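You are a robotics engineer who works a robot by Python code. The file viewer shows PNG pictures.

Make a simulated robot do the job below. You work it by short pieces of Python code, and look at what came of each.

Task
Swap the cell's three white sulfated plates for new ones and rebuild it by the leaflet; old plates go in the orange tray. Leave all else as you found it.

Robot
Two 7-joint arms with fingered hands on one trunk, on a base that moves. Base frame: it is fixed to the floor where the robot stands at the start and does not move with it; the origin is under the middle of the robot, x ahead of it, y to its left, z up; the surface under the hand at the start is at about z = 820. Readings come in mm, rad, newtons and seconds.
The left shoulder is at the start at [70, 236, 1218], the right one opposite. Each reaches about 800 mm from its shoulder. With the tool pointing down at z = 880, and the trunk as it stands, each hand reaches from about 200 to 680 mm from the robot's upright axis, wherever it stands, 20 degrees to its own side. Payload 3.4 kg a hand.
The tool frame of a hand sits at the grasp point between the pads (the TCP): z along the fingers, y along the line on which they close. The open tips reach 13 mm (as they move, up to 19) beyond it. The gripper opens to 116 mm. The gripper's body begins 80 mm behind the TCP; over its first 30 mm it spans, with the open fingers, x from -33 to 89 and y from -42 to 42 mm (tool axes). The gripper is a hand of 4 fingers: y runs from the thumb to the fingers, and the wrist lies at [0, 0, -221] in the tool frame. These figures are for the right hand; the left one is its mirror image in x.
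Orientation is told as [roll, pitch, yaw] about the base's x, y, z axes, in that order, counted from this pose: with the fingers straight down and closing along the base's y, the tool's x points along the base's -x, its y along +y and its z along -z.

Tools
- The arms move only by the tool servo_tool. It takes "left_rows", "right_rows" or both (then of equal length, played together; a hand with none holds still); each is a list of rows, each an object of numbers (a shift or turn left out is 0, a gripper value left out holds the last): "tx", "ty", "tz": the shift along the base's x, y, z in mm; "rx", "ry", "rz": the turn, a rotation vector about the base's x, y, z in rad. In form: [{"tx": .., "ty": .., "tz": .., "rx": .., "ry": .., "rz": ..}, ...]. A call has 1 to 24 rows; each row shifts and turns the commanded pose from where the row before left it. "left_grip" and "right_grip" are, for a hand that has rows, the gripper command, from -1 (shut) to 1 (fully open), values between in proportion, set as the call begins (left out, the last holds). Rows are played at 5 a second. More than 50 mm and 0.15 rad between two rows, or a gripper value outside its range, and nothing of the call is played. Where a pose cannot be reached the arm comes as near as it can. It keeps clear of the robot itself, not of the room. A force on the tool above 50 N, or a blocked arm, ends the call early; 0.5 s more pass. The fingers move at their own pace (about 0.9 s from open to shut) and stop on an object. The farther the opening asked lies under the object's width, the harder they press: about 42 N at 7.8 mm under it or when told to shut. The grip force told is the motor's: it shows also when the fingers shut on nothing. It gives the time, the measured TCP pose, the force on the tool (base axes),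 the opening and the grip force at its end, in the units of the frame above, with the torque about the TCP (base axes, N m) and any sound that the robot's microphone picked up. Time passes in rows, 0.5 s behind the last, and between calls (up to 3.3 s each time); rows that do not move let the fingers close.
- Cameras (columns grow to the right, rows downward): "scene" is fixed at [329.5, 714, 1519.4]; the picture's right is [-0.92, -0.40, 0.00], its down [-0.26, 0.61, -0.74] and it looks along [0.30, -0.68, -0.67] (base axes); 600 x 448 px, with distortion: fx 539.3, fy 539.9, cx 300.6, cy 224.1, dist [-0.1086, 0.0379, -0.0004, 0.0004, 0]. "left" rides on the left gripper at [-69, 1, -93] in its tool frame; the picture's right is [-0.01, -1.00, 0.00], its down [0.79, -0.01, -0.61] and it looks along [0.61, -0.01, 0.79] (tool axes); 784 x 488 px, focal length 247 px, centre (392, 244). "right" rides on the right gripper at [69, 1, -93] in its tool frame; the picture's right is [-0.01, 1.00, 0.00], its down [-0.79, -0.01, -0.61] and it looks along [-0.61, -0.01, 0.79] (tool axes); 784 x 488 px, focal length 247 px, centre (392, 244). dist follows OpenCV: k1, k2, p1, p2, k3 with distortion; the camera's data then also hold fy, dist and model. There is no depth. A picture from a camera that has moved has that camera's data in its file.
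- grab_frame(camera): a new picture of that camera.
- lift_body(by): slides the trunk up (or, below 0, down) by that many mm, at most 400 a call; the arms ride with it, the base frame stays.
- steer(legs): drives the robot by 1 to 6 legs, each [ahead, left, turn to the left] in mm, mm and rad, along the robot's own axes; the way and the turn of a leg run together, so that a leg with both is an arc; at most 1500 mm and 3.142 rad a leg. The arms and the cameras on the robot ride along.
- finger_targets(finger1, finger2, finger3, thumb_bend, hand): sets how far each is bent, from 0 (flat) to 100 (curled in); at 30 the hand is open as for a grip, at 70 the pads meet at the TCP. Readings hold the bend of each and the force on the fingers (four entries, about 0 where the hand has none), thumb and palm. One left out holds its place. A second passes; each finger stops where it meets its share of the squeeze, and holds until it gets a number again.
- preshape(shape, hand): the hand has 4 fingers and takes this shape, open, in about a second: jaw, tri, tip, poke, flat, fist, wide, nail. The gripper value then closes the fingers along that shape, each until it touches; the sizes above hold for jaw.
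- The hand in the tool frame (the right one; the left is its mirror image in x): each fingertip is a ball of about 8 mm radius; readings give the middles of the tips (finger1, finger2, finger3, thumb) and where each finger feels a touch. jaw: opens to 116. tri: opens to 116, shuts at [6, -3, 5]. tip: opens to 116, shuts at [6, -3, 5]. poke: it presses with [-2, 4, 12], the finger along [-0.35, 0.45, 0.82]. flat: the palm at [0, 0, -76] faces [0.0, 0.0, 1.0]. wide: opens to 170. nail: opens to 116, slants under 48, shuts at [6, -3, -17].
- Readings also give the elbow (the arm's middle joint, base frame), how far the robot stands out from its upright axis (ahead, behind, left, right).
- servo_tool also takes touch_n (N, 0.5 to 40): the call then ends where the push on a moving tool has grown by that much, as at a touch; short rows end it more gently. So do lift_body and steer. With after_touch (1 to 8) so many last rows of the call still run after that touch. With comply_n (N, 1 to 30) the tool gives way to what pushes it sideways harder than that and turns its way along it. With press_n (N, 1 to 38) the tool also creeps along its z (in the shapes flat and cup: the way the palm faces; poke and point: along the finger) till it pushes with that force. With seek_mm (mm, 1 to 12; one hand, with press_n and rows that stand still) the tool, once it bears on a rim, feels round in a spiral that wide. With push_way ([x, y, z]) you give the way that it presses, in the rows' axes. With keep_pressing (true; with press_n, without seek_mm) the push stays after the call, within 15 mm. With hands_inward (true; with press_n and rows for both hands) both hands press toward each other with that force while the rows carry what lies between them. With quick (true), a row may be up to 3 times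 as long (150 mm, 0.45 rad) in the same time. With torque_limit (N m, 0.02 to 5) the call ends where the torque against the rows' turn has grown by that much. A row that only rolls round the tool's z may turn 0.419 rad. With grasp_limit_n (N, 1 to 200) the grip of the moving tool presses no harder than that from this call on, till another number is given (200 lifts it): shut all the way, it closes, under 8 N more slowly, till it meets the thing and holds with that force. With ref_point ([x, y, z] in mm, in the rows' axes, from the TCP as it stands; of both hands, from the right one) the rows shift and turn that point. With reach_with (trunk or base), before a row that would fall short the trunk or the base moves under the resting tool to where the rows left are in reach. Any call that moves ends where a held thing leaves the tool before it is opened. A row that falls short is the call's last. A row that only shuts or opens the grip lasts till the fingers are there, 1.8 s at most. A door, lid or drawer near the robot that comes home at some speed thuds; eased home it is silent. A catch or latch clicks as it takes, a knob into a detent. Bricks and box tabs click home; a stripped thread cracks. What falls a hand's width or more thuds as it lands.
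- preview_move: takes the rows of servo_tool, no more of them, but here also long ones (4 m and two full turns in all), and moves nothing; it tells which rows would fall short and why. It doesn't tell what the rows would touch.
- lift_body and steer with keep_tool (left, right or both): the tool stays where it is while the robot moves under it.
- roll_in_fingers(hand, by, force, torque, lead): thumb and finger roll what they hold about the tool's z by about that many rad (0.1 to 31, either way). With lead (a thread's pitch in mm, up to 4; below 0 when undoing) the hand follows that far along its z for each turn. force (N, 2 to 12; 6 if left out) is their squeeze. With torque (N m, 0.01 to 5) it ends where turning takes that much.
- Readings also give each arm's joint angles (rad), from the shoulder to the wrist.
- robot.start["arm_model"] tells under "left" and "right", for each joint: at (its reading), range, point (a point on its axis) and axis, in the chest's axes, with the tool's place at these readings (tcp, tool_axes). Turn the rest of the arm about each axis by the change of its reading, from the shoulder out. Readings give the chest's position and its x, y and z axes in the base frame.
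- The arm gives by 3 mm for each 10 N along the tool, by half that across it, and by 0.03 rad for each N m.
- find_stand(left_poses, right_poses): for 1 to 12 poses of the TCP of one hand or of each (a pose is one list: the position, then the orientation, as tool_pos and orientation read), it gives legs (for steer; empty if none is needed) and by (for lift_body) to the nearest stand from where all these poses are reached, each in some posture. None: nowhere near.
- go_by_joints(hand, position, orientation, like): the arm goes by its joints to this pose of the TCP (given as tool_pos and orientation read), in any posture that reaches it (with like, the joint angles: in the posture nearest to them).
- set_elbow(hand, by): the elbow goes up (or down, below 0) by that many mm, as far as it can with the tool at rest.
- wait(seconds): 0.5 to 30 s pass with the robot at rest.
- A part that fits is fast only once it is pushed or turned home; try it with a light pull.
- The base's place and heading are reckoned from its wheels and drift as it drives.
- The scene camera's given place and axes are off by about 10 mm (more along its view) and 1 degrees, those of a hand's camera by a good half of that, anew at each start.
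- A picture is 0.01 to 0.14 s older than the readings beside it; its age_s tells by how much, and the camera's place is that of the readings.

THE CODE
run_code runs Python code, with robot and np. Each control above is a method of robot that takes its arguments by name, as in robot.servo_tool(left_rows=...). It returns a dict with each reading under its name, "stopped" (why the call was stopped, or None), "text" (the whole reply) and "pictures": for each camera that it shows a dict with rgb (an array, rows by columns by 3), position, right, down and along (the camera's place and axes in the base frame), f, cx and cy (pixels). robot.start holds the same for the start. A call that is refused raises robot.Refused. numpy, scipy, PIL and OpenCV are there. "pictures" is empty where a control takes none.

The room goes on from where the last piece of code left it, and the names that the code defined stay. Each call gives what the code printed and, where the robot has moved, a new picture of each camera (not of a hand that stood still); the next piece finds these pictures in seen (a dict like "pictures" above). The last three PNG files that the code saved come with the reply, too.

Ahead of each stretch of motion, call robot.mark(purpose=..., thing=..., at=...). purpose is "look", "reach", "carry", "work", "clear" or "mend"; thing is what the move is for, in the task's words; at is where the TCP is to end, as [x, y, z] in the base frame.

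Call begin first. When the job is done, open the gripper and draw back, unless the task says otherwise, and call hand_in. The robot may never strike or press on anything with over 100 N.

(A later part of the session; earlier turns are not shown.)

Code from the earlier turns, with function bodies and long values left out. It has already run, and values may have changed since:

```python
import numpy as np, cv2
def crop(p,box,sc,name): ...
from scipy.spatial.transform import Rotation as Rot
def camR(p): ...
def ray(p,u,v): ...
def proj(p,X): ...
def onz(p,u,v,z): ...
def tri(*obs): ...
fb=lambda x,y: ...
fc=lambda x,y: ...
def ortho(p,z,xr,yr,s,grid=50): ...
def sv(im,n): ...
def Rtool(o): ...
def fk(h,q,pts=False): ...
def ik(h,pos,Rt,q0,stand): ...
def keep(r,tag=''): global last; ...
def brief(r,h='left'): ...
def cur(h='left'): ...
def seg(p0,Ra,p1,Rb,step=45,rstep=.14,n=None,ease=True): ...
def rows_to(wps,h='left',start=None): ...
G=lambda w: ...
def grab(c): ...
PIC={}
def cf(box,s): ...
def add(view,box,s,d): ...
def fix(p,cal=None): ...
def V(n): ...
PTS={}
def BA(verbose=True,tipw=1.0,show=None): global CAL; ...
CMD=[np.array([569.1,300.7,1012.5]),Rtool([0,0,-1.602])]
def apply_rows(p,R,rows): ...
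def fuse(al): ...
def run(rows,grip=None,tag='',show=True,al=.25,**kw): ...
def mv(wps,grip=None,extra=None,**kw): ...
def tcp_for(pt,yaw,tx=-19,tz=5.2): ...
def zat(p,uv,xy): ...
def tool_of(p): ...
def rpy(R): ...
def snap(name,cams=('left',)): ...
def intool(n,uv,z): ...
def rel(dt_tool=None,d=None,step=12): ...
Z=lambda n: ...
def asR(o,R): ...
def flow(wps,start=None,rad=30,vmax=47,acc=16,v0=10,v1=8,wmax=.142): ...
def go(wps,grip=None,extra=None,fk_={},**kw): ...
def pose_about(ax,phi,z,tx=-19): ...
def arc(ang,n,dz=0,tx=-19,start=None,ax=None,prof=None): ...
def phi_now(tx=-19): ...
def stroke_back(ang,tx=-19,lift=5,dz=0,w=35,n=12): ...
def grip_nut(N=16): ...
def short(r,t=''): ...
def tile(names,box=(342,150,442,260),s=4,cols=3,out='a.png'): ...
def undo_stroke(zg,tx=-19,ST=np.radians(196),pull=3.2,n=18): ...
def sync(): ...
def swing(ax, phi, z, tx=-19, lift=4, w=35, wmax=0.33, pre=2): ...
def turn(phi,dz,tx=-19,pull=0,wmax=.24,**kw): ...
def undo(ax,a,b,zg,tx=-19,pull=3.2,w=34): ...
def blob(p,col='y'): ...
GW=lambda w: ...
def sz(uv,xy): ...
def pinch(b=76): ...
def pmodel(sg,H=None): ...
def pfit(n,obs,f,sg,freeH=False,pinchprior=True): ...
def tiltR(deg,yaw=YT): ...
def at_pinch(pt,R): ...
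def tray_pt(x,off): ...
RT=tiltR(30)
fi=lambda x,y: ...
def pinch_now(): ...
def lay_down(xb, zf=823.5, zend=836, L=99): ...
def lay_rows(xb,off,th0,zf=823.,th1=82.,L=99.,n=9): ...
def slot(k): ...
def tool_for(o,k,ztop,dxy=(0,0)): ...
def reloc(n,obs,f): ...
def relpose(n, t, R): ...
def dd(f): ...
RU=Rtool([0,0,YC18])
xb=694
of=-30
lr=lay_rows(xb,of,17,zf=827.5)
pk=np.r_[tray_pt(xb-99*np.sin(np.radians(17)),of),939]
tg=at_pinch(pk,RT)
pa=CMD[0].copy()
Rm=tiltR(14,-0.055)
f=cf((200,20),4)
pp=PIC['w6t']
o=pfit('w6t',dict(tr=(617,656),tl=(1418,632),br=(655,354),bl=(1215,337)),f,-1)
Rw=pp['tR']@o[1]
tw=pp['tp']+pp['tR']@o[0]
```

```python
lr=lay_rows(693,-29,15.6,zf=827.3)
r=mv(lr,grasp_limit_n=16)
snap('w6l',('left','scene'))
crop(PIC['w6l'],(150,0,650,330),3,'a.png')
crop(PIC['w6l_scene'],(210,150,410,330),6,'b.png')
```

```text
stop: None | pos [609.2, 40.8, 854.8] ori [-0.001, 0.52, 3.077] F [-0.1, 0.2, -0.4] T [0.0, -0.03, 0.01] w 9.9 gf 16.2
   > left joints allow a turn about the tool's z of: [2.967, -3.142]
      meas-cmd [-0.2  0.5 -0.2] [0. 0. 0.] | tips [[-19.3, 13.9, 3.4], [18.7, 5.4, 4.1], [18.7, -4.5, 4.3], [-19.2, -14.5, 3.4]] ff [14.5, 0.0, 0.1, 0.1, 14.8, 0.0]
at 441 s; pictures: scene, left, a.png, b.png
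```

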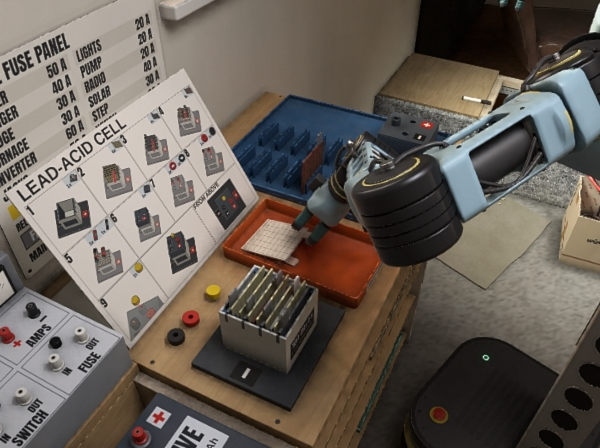

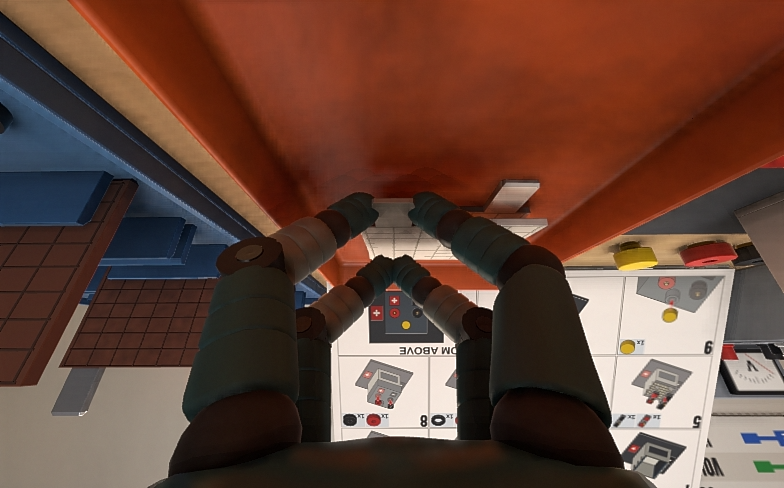

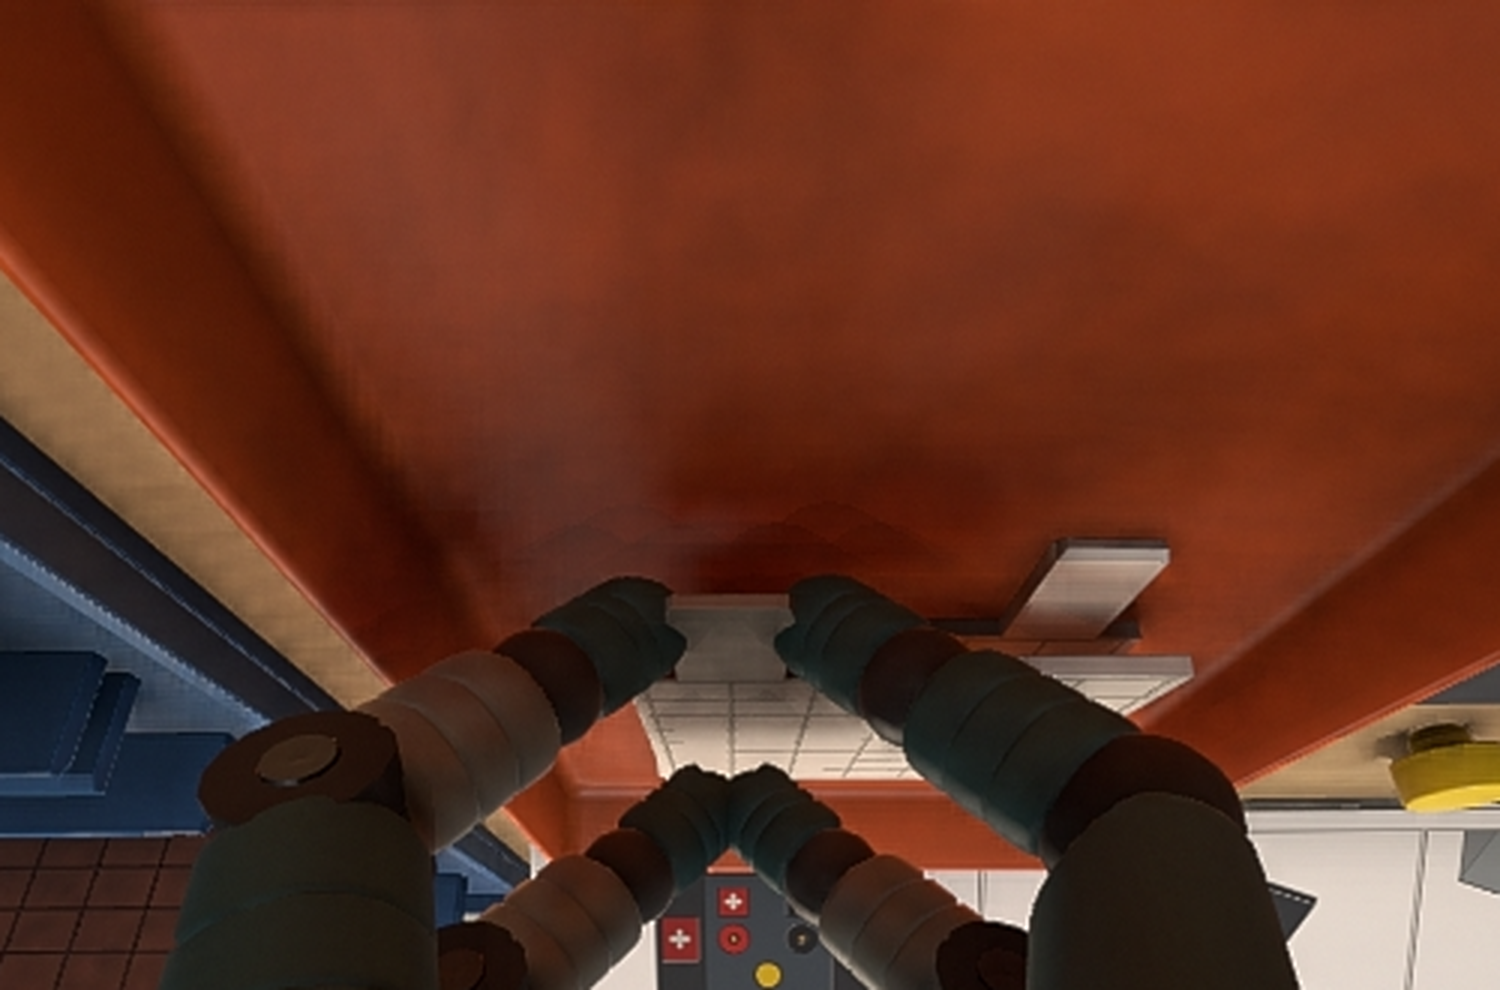

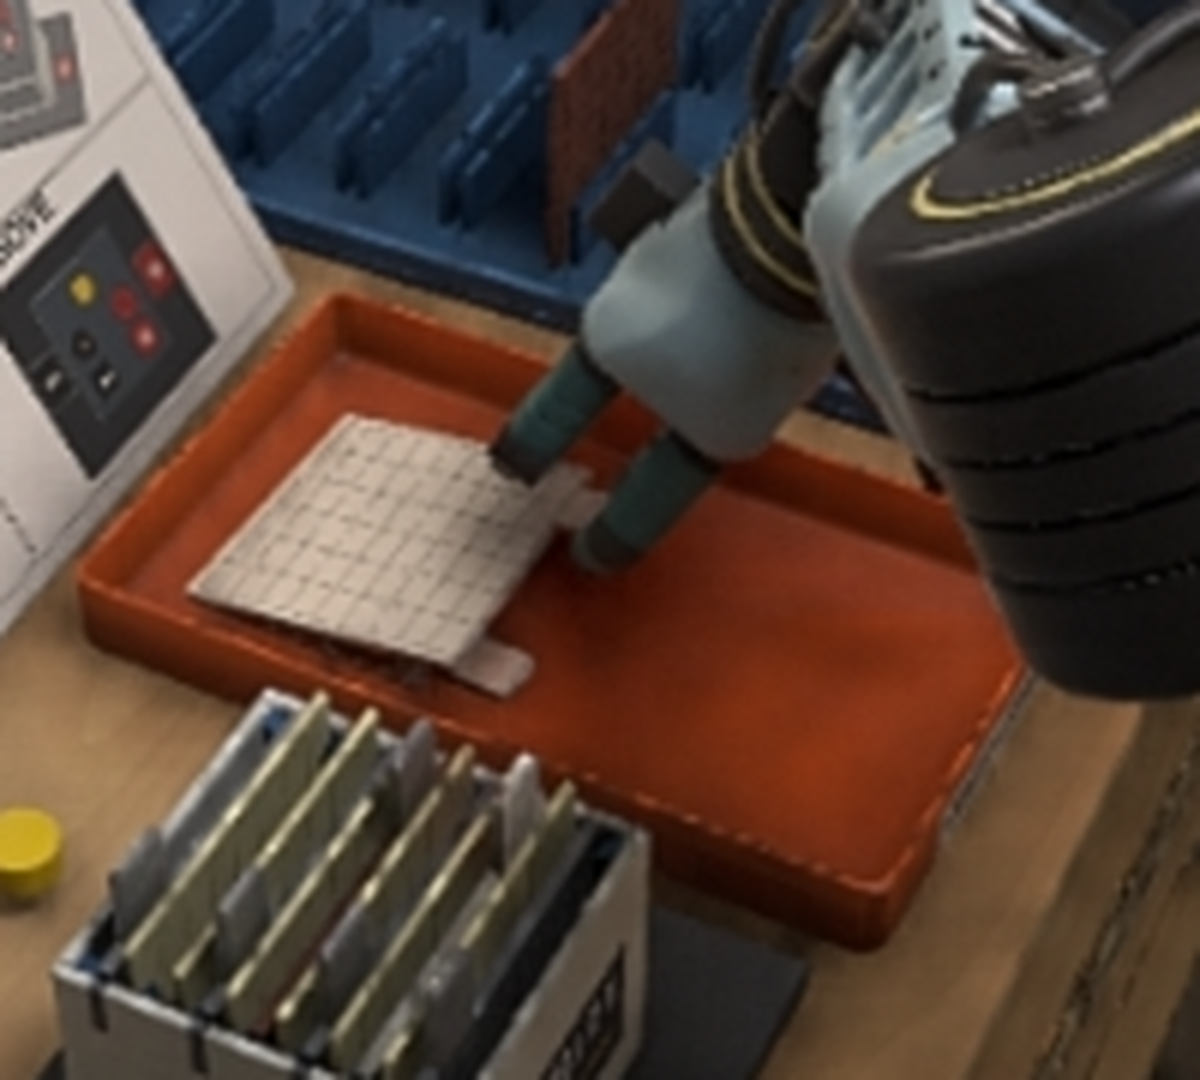

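```python
pa=CMD[0].copy()
r=mv([(pa+[0,0,-7],None,3.5)],touch_n=3)
robot.mark(purpose='clear',thing='white sulfated plate',at=[612,38,940])
r=run(Z(2),GW(30))
gb=at_pinch(np.array([583.0,-156.0,928.5]),RU)
robot.mark(purpose='reach',thing='new brown plate',at=list(map(float,gb)))
pa=CMD[0].copy()
r=go([(pa+[2,0,30],None),(np.array([615,25,965.]),tiltR(12,-0.05)),(np.r_[gb[:2],975],RU),(np.r_[gb[:2],954],RU)],fk_=dict(rad=25,vmax=40,acc=12,v0=8,v1=5))
snap('b1',('left','scene'))
crop(PIC['b1'],(250,60,600,300),4,'a.png')
crop(PIC['b1_scene'],(210,100,410,330),5,'b.png')
```

```text
stop: None | pos [610.0, 40.7, 847.8] ori [-0.001, 0.52, 3.077] F [-0.2, -0.3, -1.2] T [0.04, -0.02, -0.02] w 10.0 gf 16.0
   > left joints allow a turn about the tool's z of: [2.967, -3.142]
      meas-cmd [ 0.7  0.3 -0.2] [0. 0. 0.] | tips [[-19.3, 13.9, 3.4], [18.7, 5.4, 4.1], [18.7, -4.5, 4.3], [-19.2, -14.5, 3.4]] ff [14.9, 0.1, 0.1, 0.0, 14.9, 0.0]
stop: None | pos [609.9, 40.3, 847.7] ori [-0.001, 0.52, 3.077] F [0.3, -0.3, 0.2] T [0.01, -0.03, -0.01] w 28.4 gf 0.0
   > left joints allow a turn about the tool's z of: [2.967, -3.142]
      meas-cmd [ 0.4 -0.2 -0.2] [0. 0. 0.] | tips [[-18.7, 23.1, 3.8], [19.2, 22.0, 4.1], [19.1, -22.3, 4.8], [-18.9, -22.6, 5.0]] ff [0.0, 0.1, 0.1, 0.0, 0.0, 0.0]
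stop: None | pos [598.6, -156.8, 954.9] ori [-0.004, 0.001, 3.1] F [-0.6, 0.0, 0.4] T [-0.02, -0.02, 0.0] w 29.2 gf 0.0
   > left joints allow a turn about the tool's z of: [2.618, -3.316]
      meas-cmd [-3.4 -0.   0.9] [ 0. -0. -0.] | tips [[-18.7, 23.1, 3.8], [19.2, 22.0, 4.1], [19.0, -23.5, 4.3], [-18.9, -22.6, 5.0]] ff [0.1, 0.1, 0.1, 0.1, 0.1, 0.0]
at 446 s; pictures: scene, left, a.png, b.png
```

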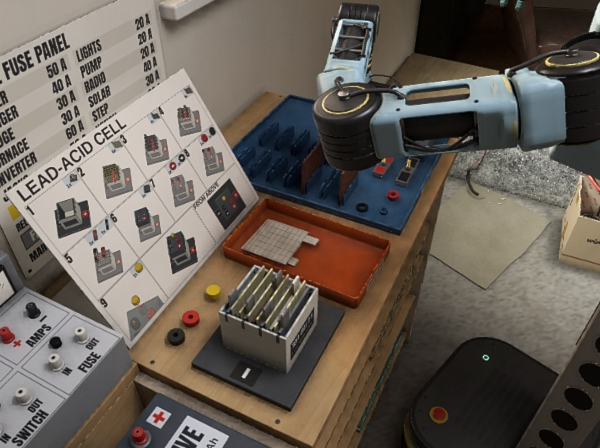

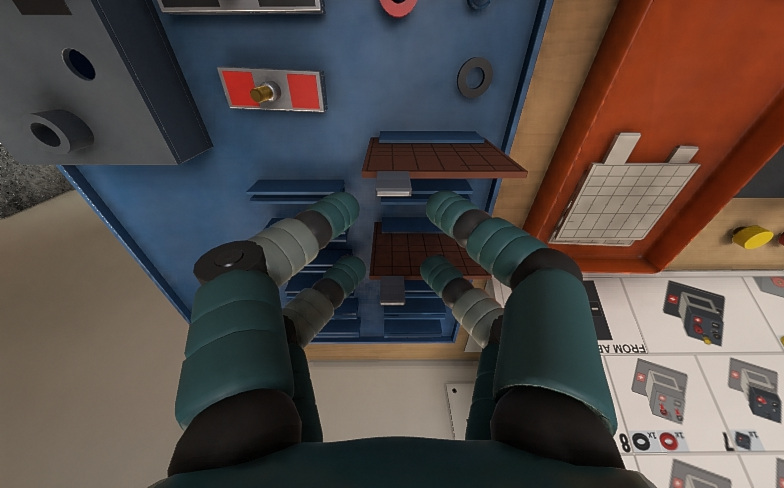

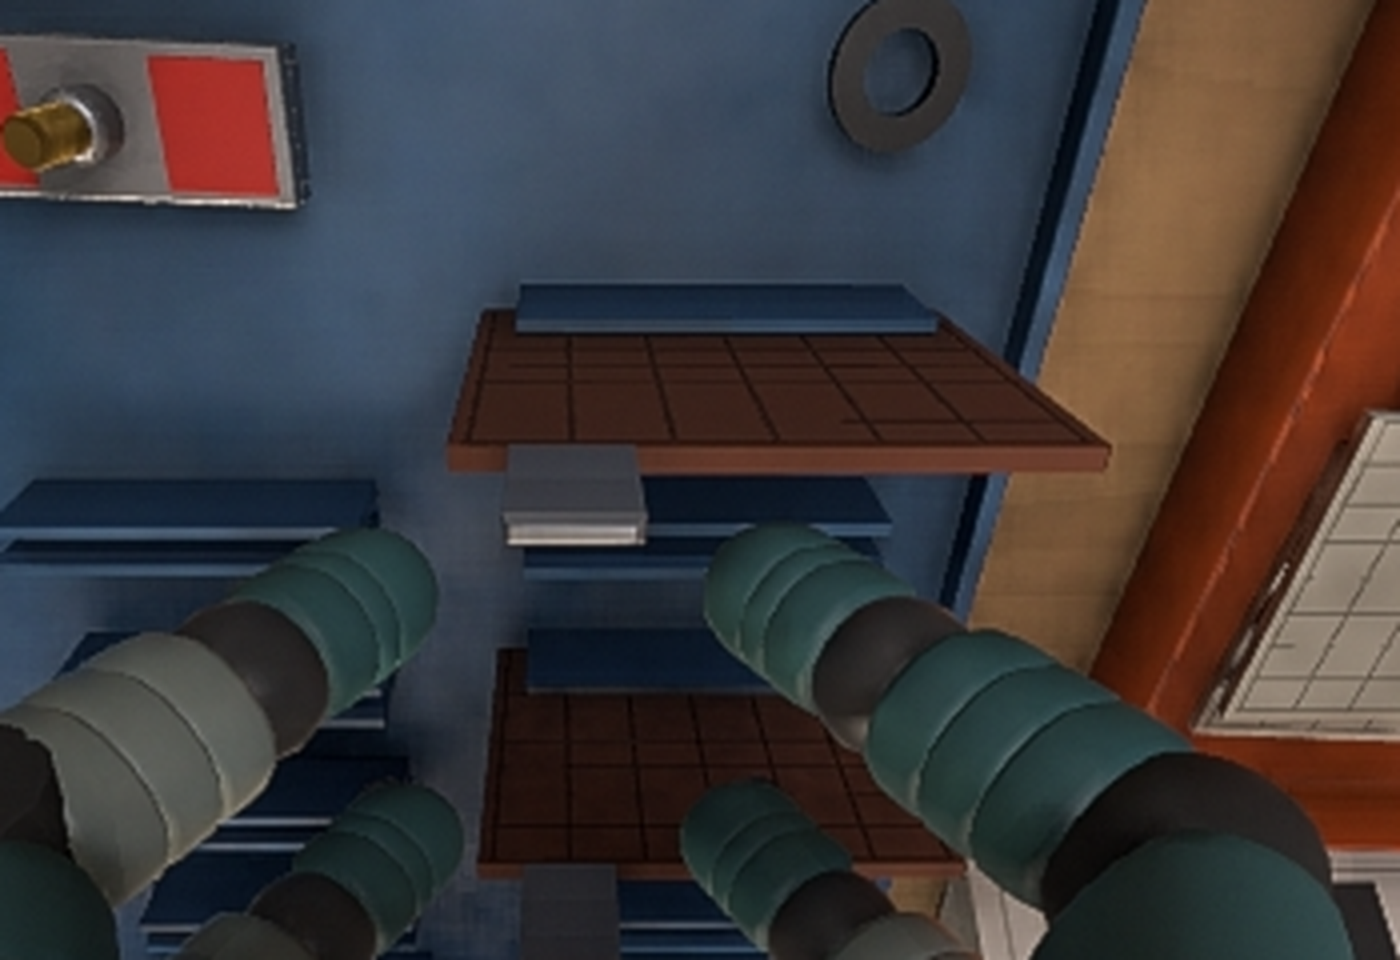

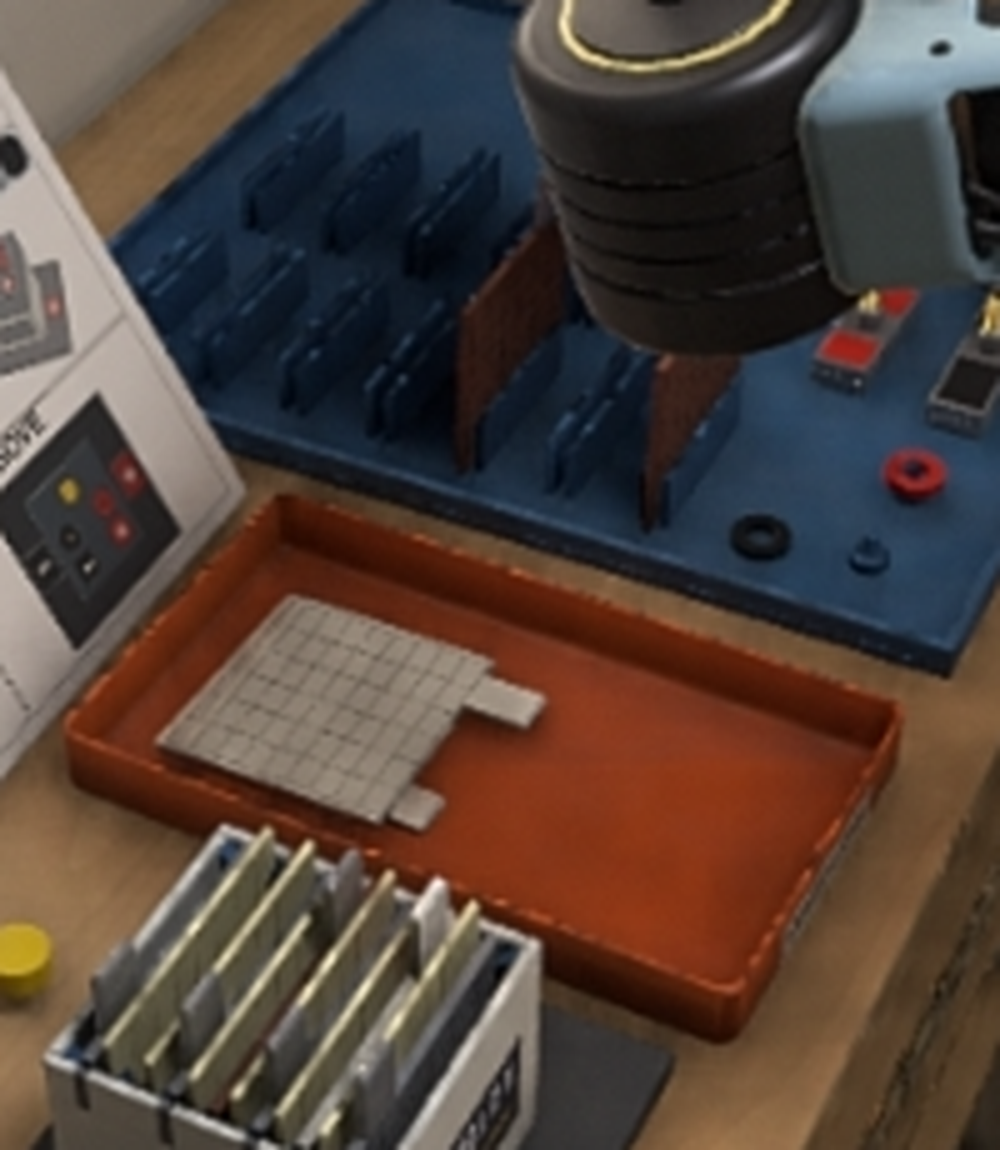

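```python
f=cf((250,60),4)
o=pfit('b1',dict(tr=(448,445),tl=(1110,446),br=(484,311),bl=(941,312)),f,-1,pinchprior=False)
pp=PIC['b1']
Rw=pp['tR']@o[1]; tw=pp['tp']+pp['tR']@o[0]
print(Rw,tw, 'lug top',tw+Rw@np.array([0,-30,26]), np.degrees(np.arctan2(Rw[1,0],Rw[0,0])))
for z in (934,935.5,937): print(intool('b1',f(575,535),z))
print(CMD[0],cur()[0])
```

```text
top mid [ 583.2 -124.9  908.8] rot deg (roll about x, pitch about y, yaw) [ 0.34 -1.94  0.09] H 82.0 res 1.2
 bottom mid [ 586.  -124.6  826.9] pinch in plate [ -0.3 -29.7  43.1]
[[ 1.    0.04 -0.03]
 [-0.04  1.   -0.  ]
 [ 0.03  0.01  1.  ]] [ 583.16 -124.94  908.82] lug top [ 581.09 -155.03  934.63] -2.266474106939674
(array([ 581.4 , -154.66,  934.  ]), array([-17.95,  -0.12,  21.74]))
(array([ 580.66, -154.65,  935.5 ]), array([-18.68,  -0.1 ,  20.24]))
(array([ 579.92, -154.64,  937.  ]), array([-19.42,  -0.09,  18.73]))
[ 601.14 -156.78  954.23] [ 598.6 -156.8  954.9]
at 446 s; pictures: none, as the robot has not moved
```

```python
tg=np.array([600.9,-155.5,931.3])
r=mv([(tg+[0,0,10],RU,8),(tg,RU,5)],touch_n=6)
snap('b1d',('left',))
crop(PIC['b1d'],(300,100,500,280),6,'a.png')
```

```text
stop: None | pos [600.9, -156.6, 930.4] ori [-0.004, 0.002, 3.1] F [0.0, -0.6, -0.3] T [-0.01, 0.02, -0.01] w 29.2 gf 0.1
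   > left joints allow a turn about the tool's z of: [2.618, -3.491]
      meas-cmd [-0.  -1.1 -0.9] [ 0. -0. -0.] | tips [[-18.7, 23.1, 3.8], [19.2, 22.0, 4.1], [19.0, -23.5, 4.3], [-18.9, -22.6, 5.0]] ff [0.0, 0.1, 0.0, 0.0, 0.0, 0.0]
at 447 s; pictures: scene, left, a.png
```

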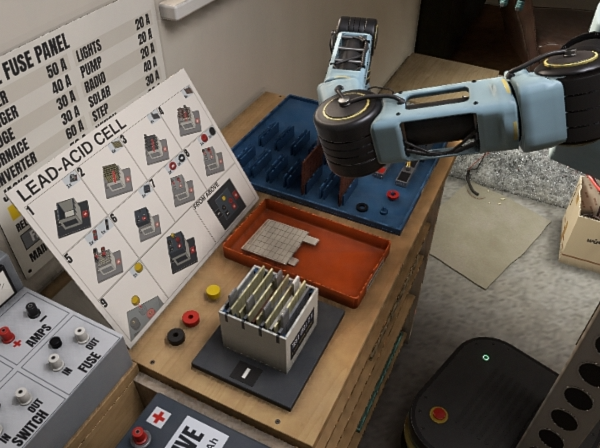

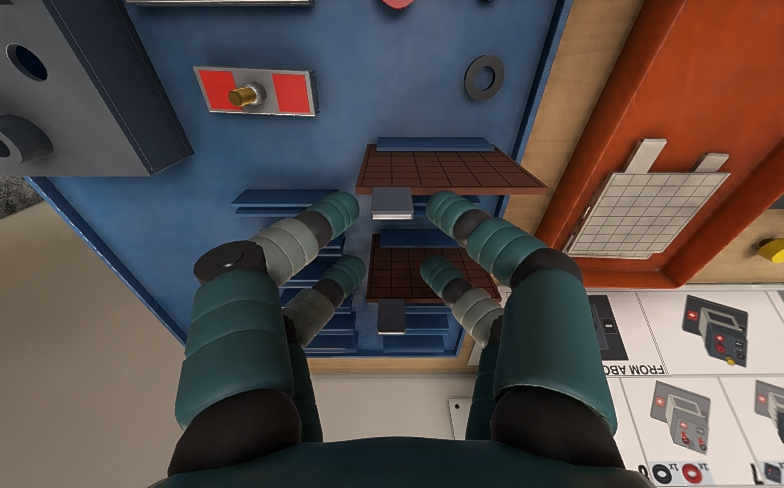

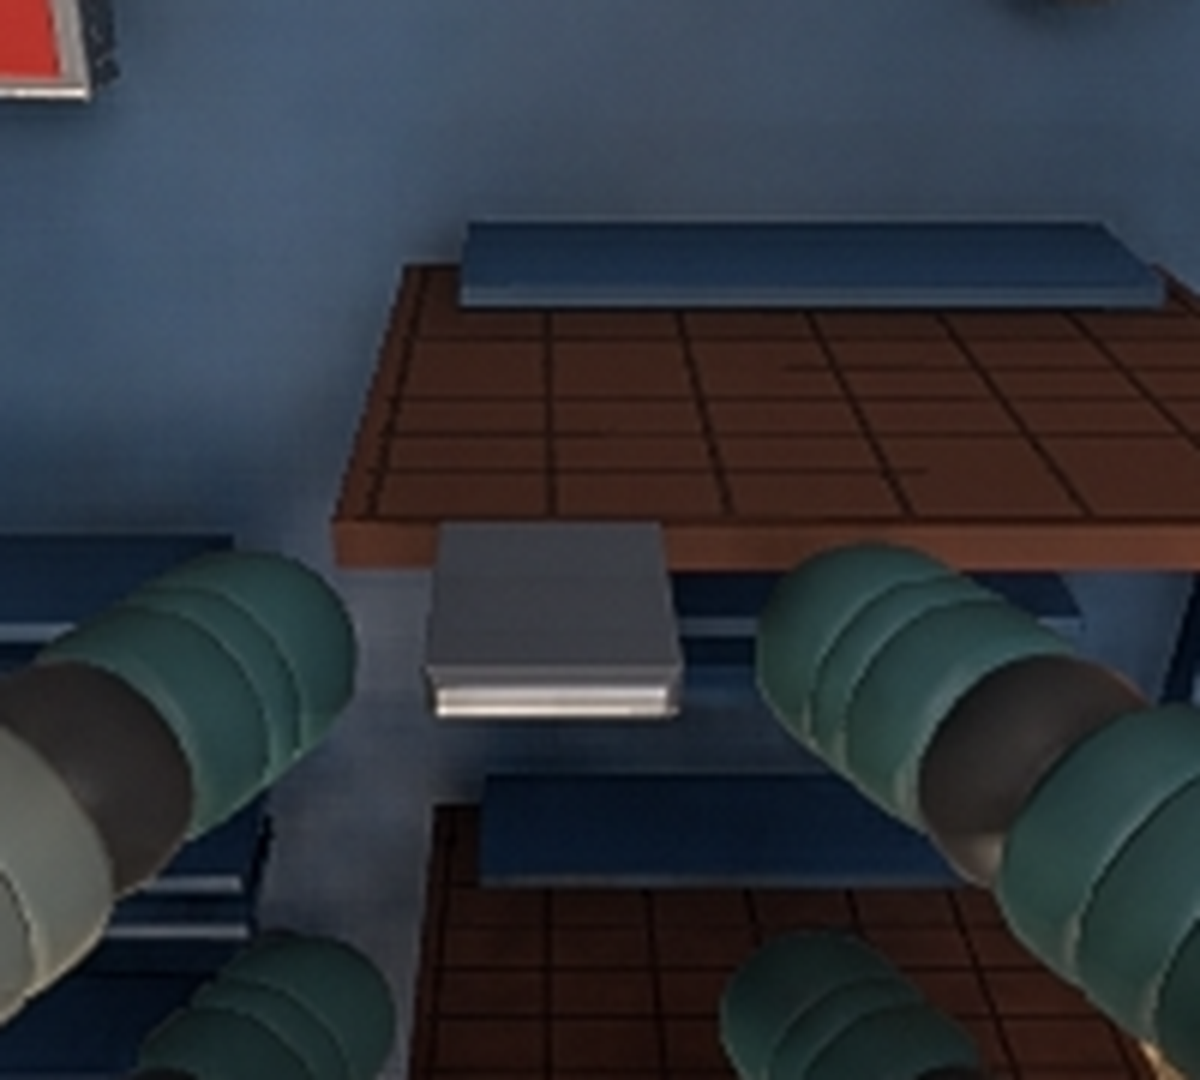

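```python
crop(PIC['b1d'],(340,120,560,240),7,'a.png')
f=cf((300,100),6)
for z in (933,934.8,936.5): print(intool('b1d',f(555,701),z))
print('ref',intool('w6g',f(550,736),945.5))
```

```text
(array([ 581.75, -155.17,  933.  ]), array([-18.56,   0.55,  -1.43]))
(array([ 580.65, -155.14,  934.8 ]), array([-19.65,   0.56,  -3.23]))
(array([ 579.61, -155.11,  936.5 ]), array([-20.68,   0.57,  -4.93]))
ref (array([597.73, 239.53, 945.5 ]), array([-15.99,   0.91,  -2.  ]))
at 447 s; pictures: a.png
```

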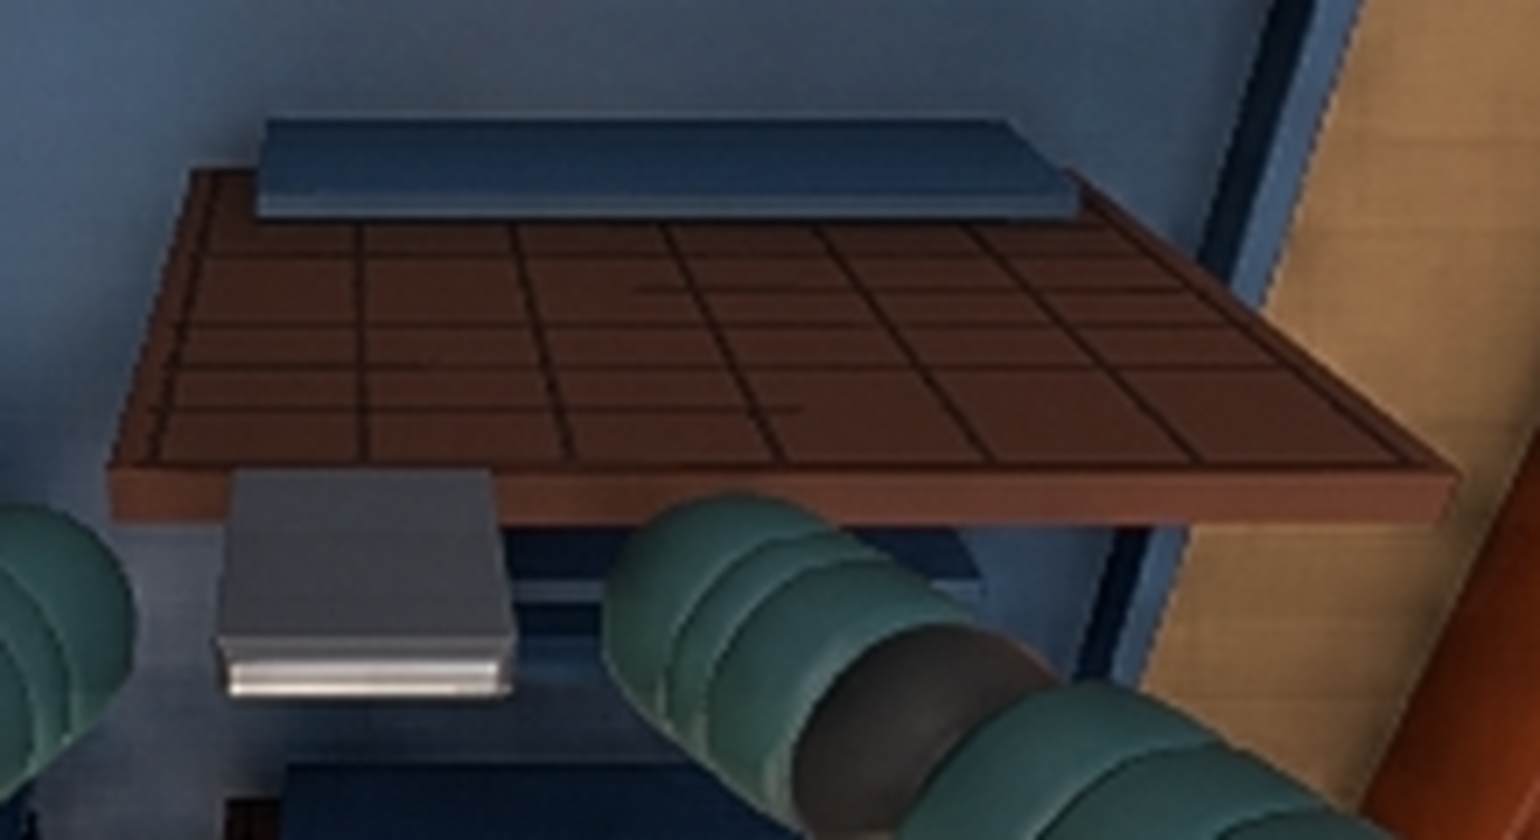

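```python
r=run(Z(7),-1,grasp_limit_n=34)
snap('b1g',('left',))
robot.mark(purpose='carry',thing='new brown plate (into the 6th slot)',at=[615,240,942])
pa=CMD[0].copy()
if r['left_finger forces'][0]>20:
    r=mv([(pa+[0,0,10],None,5),(pa+[0,0,50],None,10)],touch_n=9)
snap('b1u',('left',))
tile(['b1g','b1u'],box=(330,110,570,250),s=5,cols=1,out='a.png')
```

```text
stop: None | pos [600.5, -154.9, 930.3] ori [-0.001, 0.005, 3.101] F [0.2, -0.1, -0.5] T [-0.07, -0.01, 0.01] w 9.2 gf 34.2
   > left joints allow a turn about the tool's z of: [2.618, -3.491]
      meas-cmd [-0.4  0.9 -0.8] [-0. -0.  0.] | tips [[-19.2, 15.2, 3.5], [18.5, 4.2, 2.1], [19.5, -4.5, 2.8], [-18.0, -12.2, 3.2]] ff [31.1, 0.0, 0.0, 0.1, 31.1, 0.1]
stop: None | pos [600.4, -155.1, 981.5] ori [0.001, 0.005, 3.101] F [0.0, 0.3, -1.6] T [-0.03, -0.05, -0.01] w 9.2 gf 34.1
   > left joints allow a turn about the tool's z of: [2.618, -3.316]
      meas-cmd [-0.4  0.5  0.6] [-0. -0.  0.] | tips [[-19.2, 15.2, 3.5], [18.5, 4.2, 2.1], [19.5, -4.5, 2.8], [-19.8, -12.1, 2.2]] ff [31.4, 0.0, 0.1, 0.1, 31.4, 0.1]
at 452 s; pictures: scene, left, a.png
```

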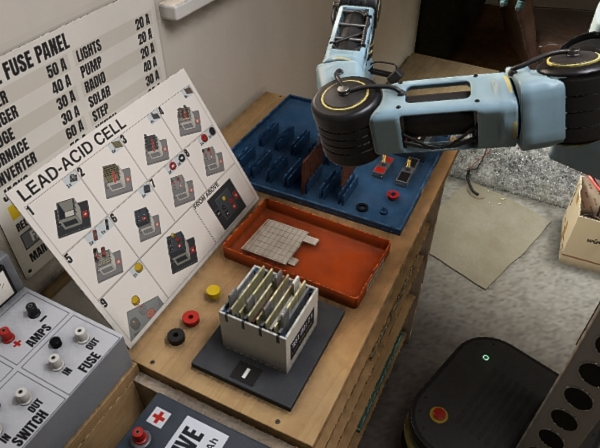

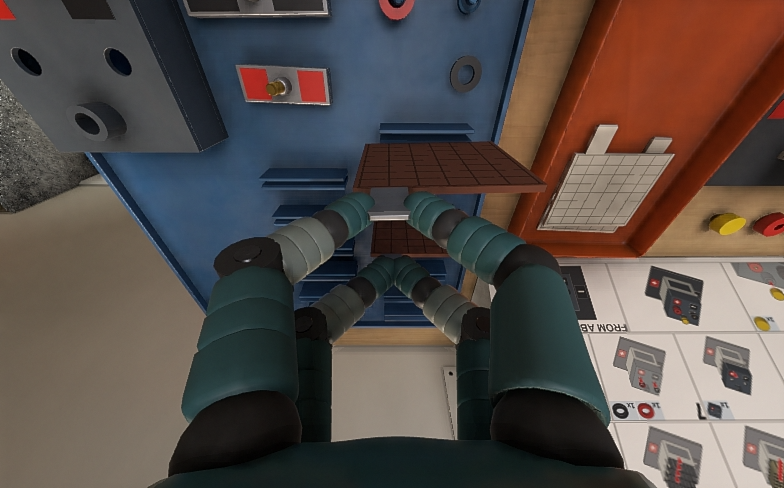

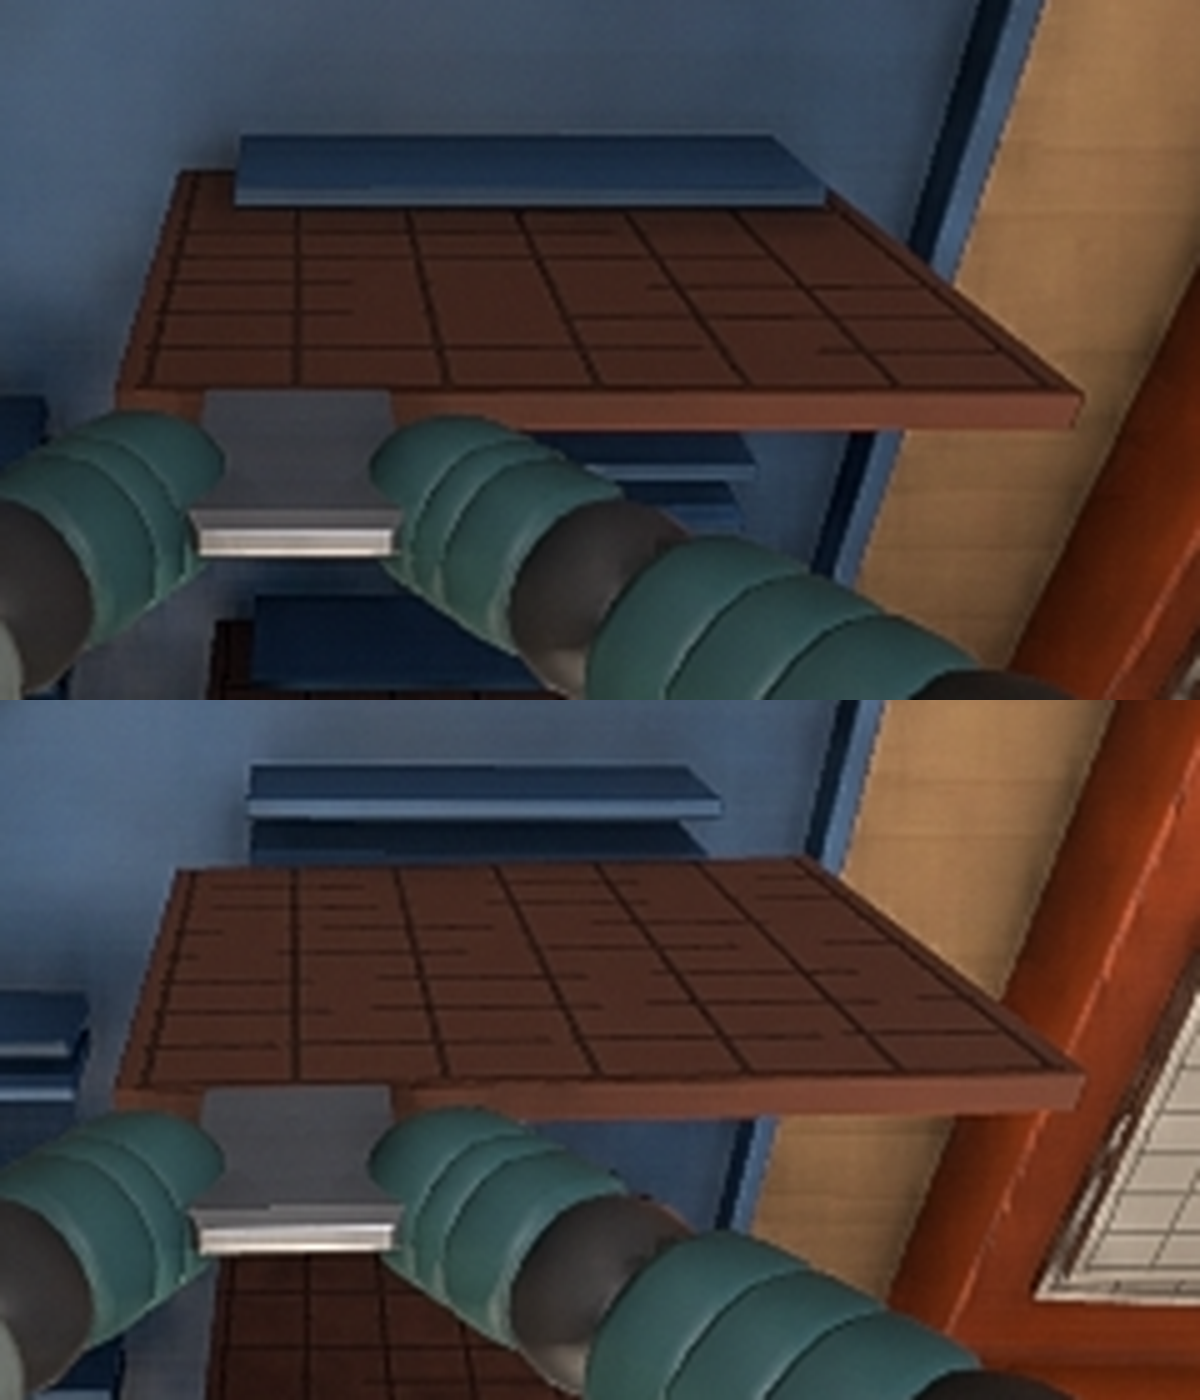

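```python
f=cf((330,110),5)
o=pfit('b1u',dict(tr=(117,1083-700),tl=(1084,1073-700),br=(177,870-700),bl=(805,857-700)),f,-1)
t,R=tool_for(o,6,1036)
print(t,rpy(R))
pa=CMD[0].copy()
r=go([(np.array([602,-150,1050.]),None),(np.array([t[0],t[1]-60,1078.]),R),(t+[0,0,18],R),(t,R)],fk_=dict(rad=35,vmax=36,acc=7,v0=8,v1=4))
snap('b1s',('left','scene'))
crop(PIC['b1s'],(330,10,570,230),6,'a.png')
crop(PIC['b1s_scene'],(200,200,340,380),6,'b.png')
```

```text
top mid [ 582.3 -125.8  959.2] rot deg (roll about x, pitch about y, yaw) [-0.67 -1.54  0.72] H 82.0 res 1.2
 bottom mid [ 584.5 -126.8  877.2] pinch in plate [  0.8 -28.5  18.5]
[ 615.2   241.26 1058.01] [-0.01 -0.02  3.09]
stop: None | pos [615.9, 241.5, 1057.9] ori [-0.016, -0.023, 3.089] F [0.1, -1.2, -2.2] T [-0.08, -0.03, 0.0] w 9.3 gf 34.1
   > left joints allow a turn about the tool's z of: [1.745, -4.189]
      meas-cmd [ 0.7  0.2 -0.1] [ 0. -0. -0.] | tips [[-19.2, 15.2, 3.5], [18.5, 4.2, 2.1], [19.5, -4.5, 2.8], [-19.8, -12.1, 2.2]] ff [32.8, 0.0, 0.0, 0.1, 32.8, 0.1]
at 456 s; pictures: scene, left, a.png, b.png
```

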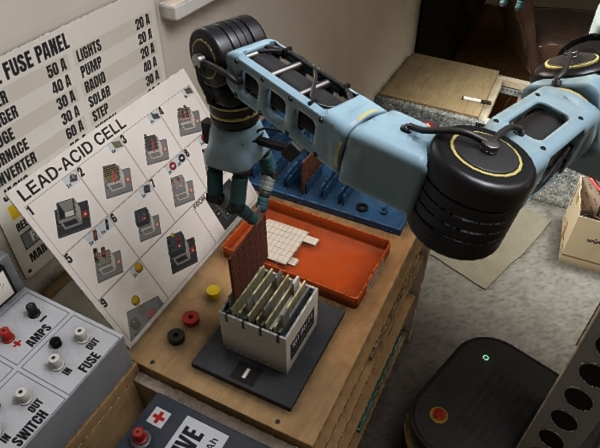

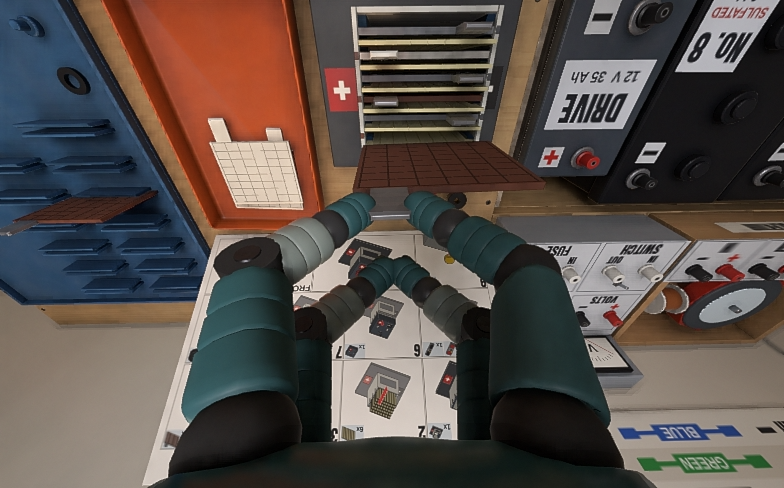

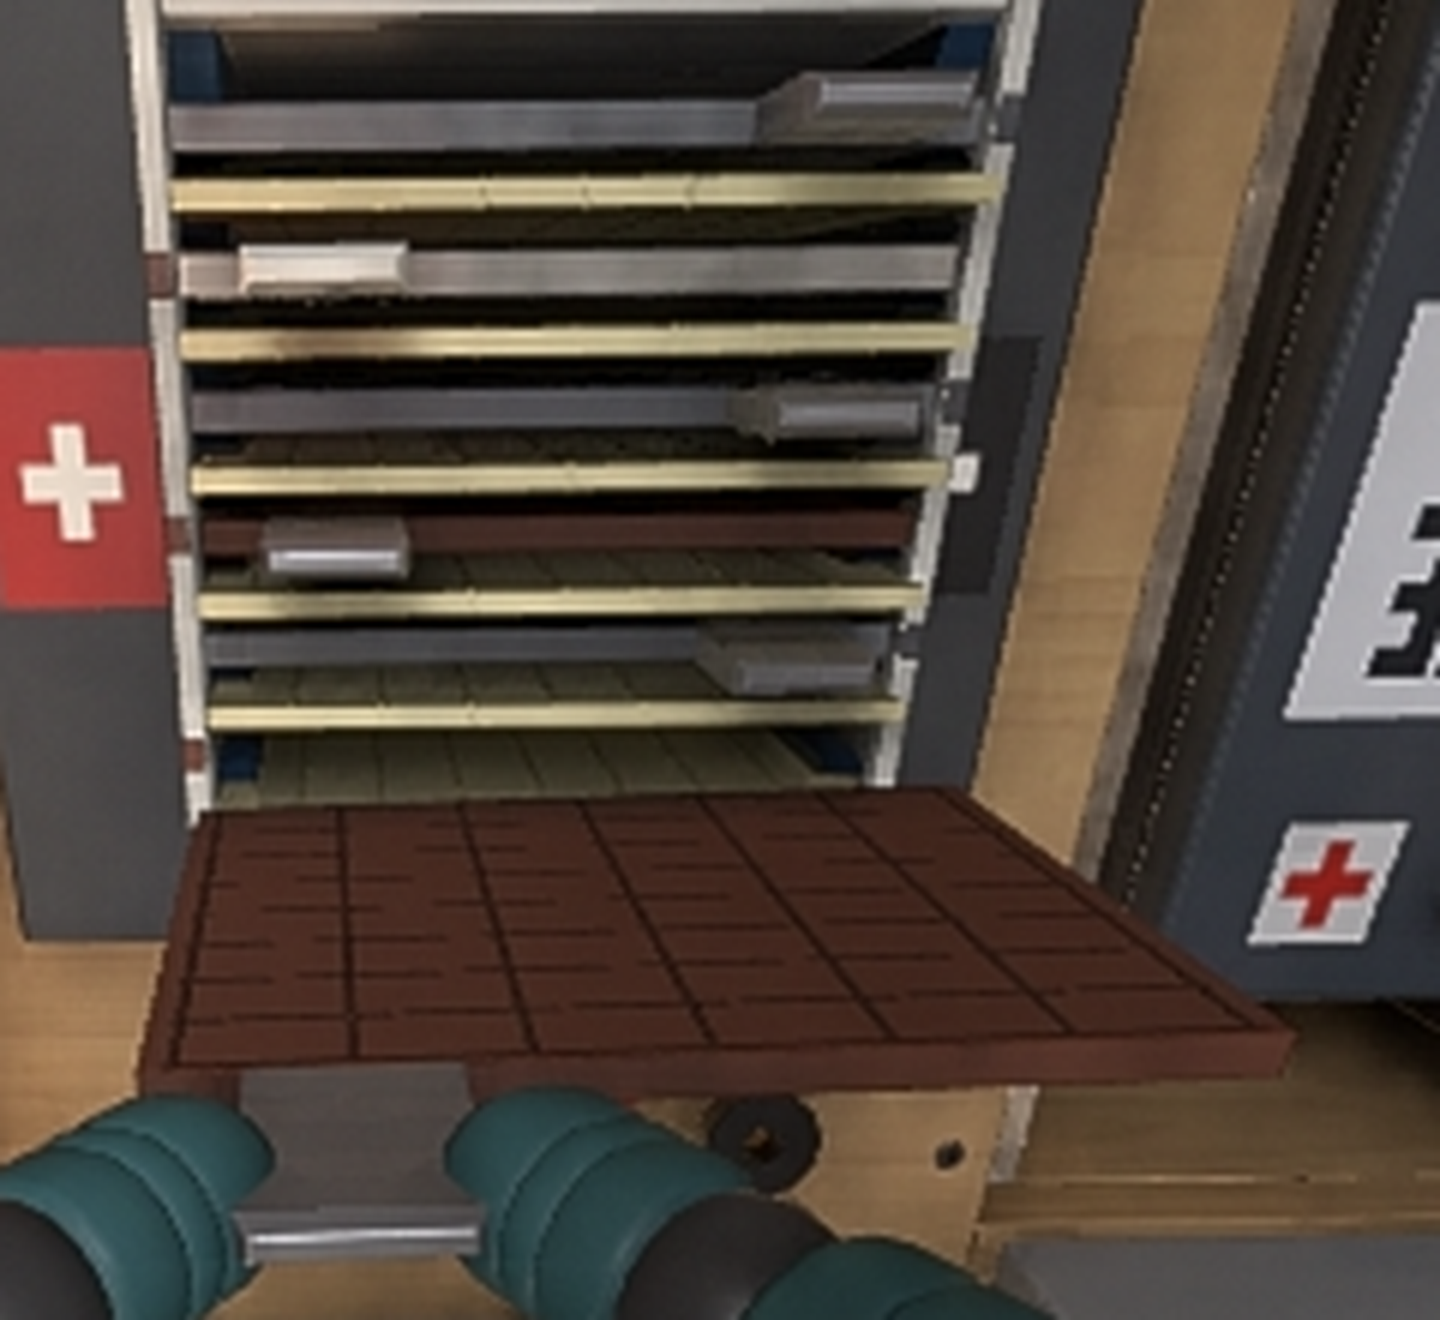

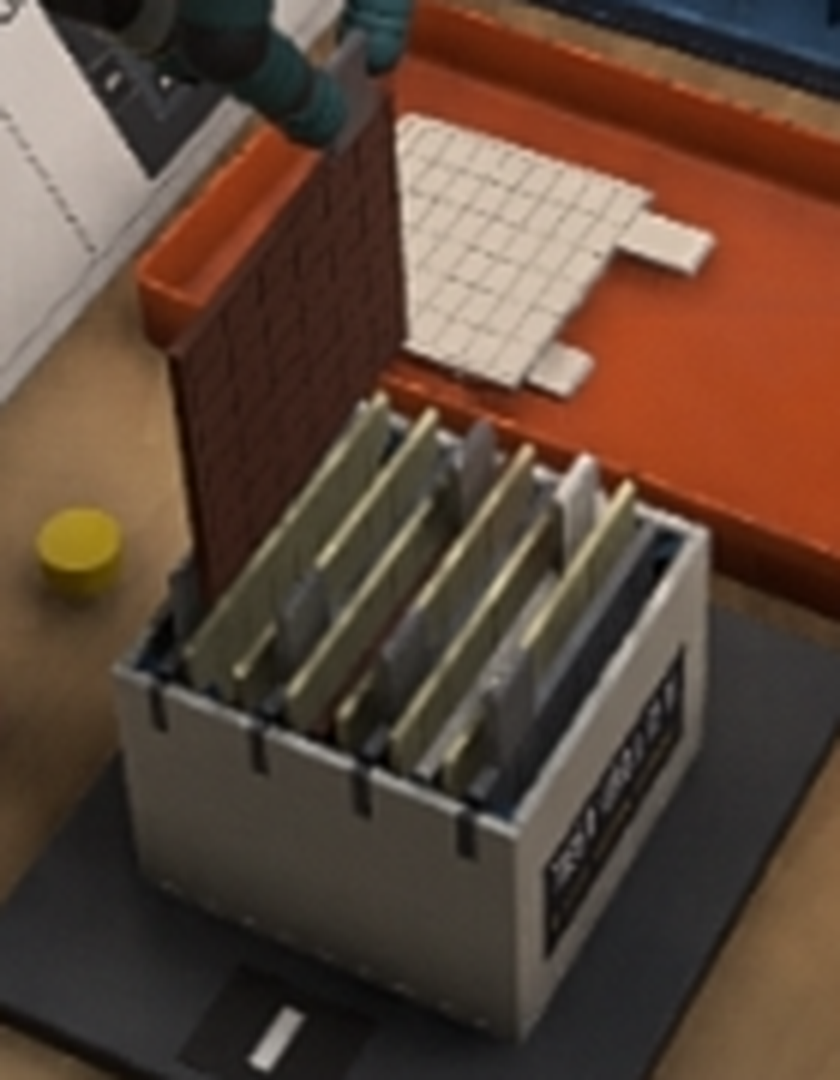

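```python
v=V('b1s')
for k in ['case_fr','case_fl','lug1','lug3','s1r','s1l','s2r','s2l','s3r','s3l','s4r','s4l']:
    uv=np.array(proj(v,np.array(PTS[k]))).ravel()
    print(k,np.round(PTS[k],1),((uv[:2]+0.5-np.array([330,10]))*6).round(0))
f=cf((330,10),6)
print(f(0,0))
o=pfit('b1s',dict(tr=(139,1069),tl=(1297,1033),br=(202,813),bl=(956,786)),f,-1)
t,R=tool_for(o,6,1036)
print(t-PIC['b1s']['tp'],np.degrees(Rot.from_matrix(R@PIC['b1s']['tR'].T).as_rotvec()))
```

```text
case_fr [511.2 221.6 917.7] [129. -26.]
case_fl [515.6 327.5 917.5] [1051.  -33.]
lug1 [527.7 303.5 945.6] [900.  89.]
lug3 [555.7 302.5 945.5] [852. 411.]
s1r [531.4 225.4 930.6] [175. 192.]
s1l [535.2 321.4 930.8] [1006.  183.]
s2r [545.2 224.7 929.9] [185. 340.]
s2l [549.3 321.1 930. ] [977. 332.]
s3r [559.2 224.2 930.8] [194. 477.]
s3l [563.3 320.4 930.1] [951. 468.]
s4r [573.8 223.2 929.6] [201. 605.]
s4l [577.6 319.8 930.1] [927. 596.]
(329.5, 9.5)
 top mid [ 596.6  271.9 1036.1] rot deg (roll about x, pitch about y, yaw) [-0.59 -0.36  0.79] H 82.0 res 0.9
 bottom mid [597.1 271.  954.1] pinch in plate [  0.6 -28.6  18.2]
[-0.33 -1.57 -0.57] [ 0.61  0.34 -0.79]
at 456 s; pictures: none, as the robot has not moved
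```

```python
p_,R_=relpose('b1s',t,R)
r=mv([(p_+np.array([0,0,-8]),R_,8),(p_+np.array([0,0,-19]),R_,6)],touch_n=3)
snap('b1t',('left','scene'))
crop(PIC['b1t'],(330,10,570,230),6,'a.png')
```

```text
stop: None | pos [615.3, 240.9, 1039.0] ori [-0.021, -0.027, 3.081] F [0.4, 0.2, -2.7] T [-0.06, -0.04, 0.02] w 9.2 gf 33.8
   > left joints allow a turn about the tool's z of: [1.745, -4.189]
      meas-cmd [0.2 1.2 0.6] [-0.   -0.    0.01] | tips [[-19.3, 13.7, 3.0], [18.5, 4.2, 2.1], [19.5, -4.5, 2.8], [-17.7, -13.1, 3.5]] ff [32.9, 0.0, 0.1, 0.0, 33.0, 0.0]
at 458 s; pictures: scene, left, a.png
```

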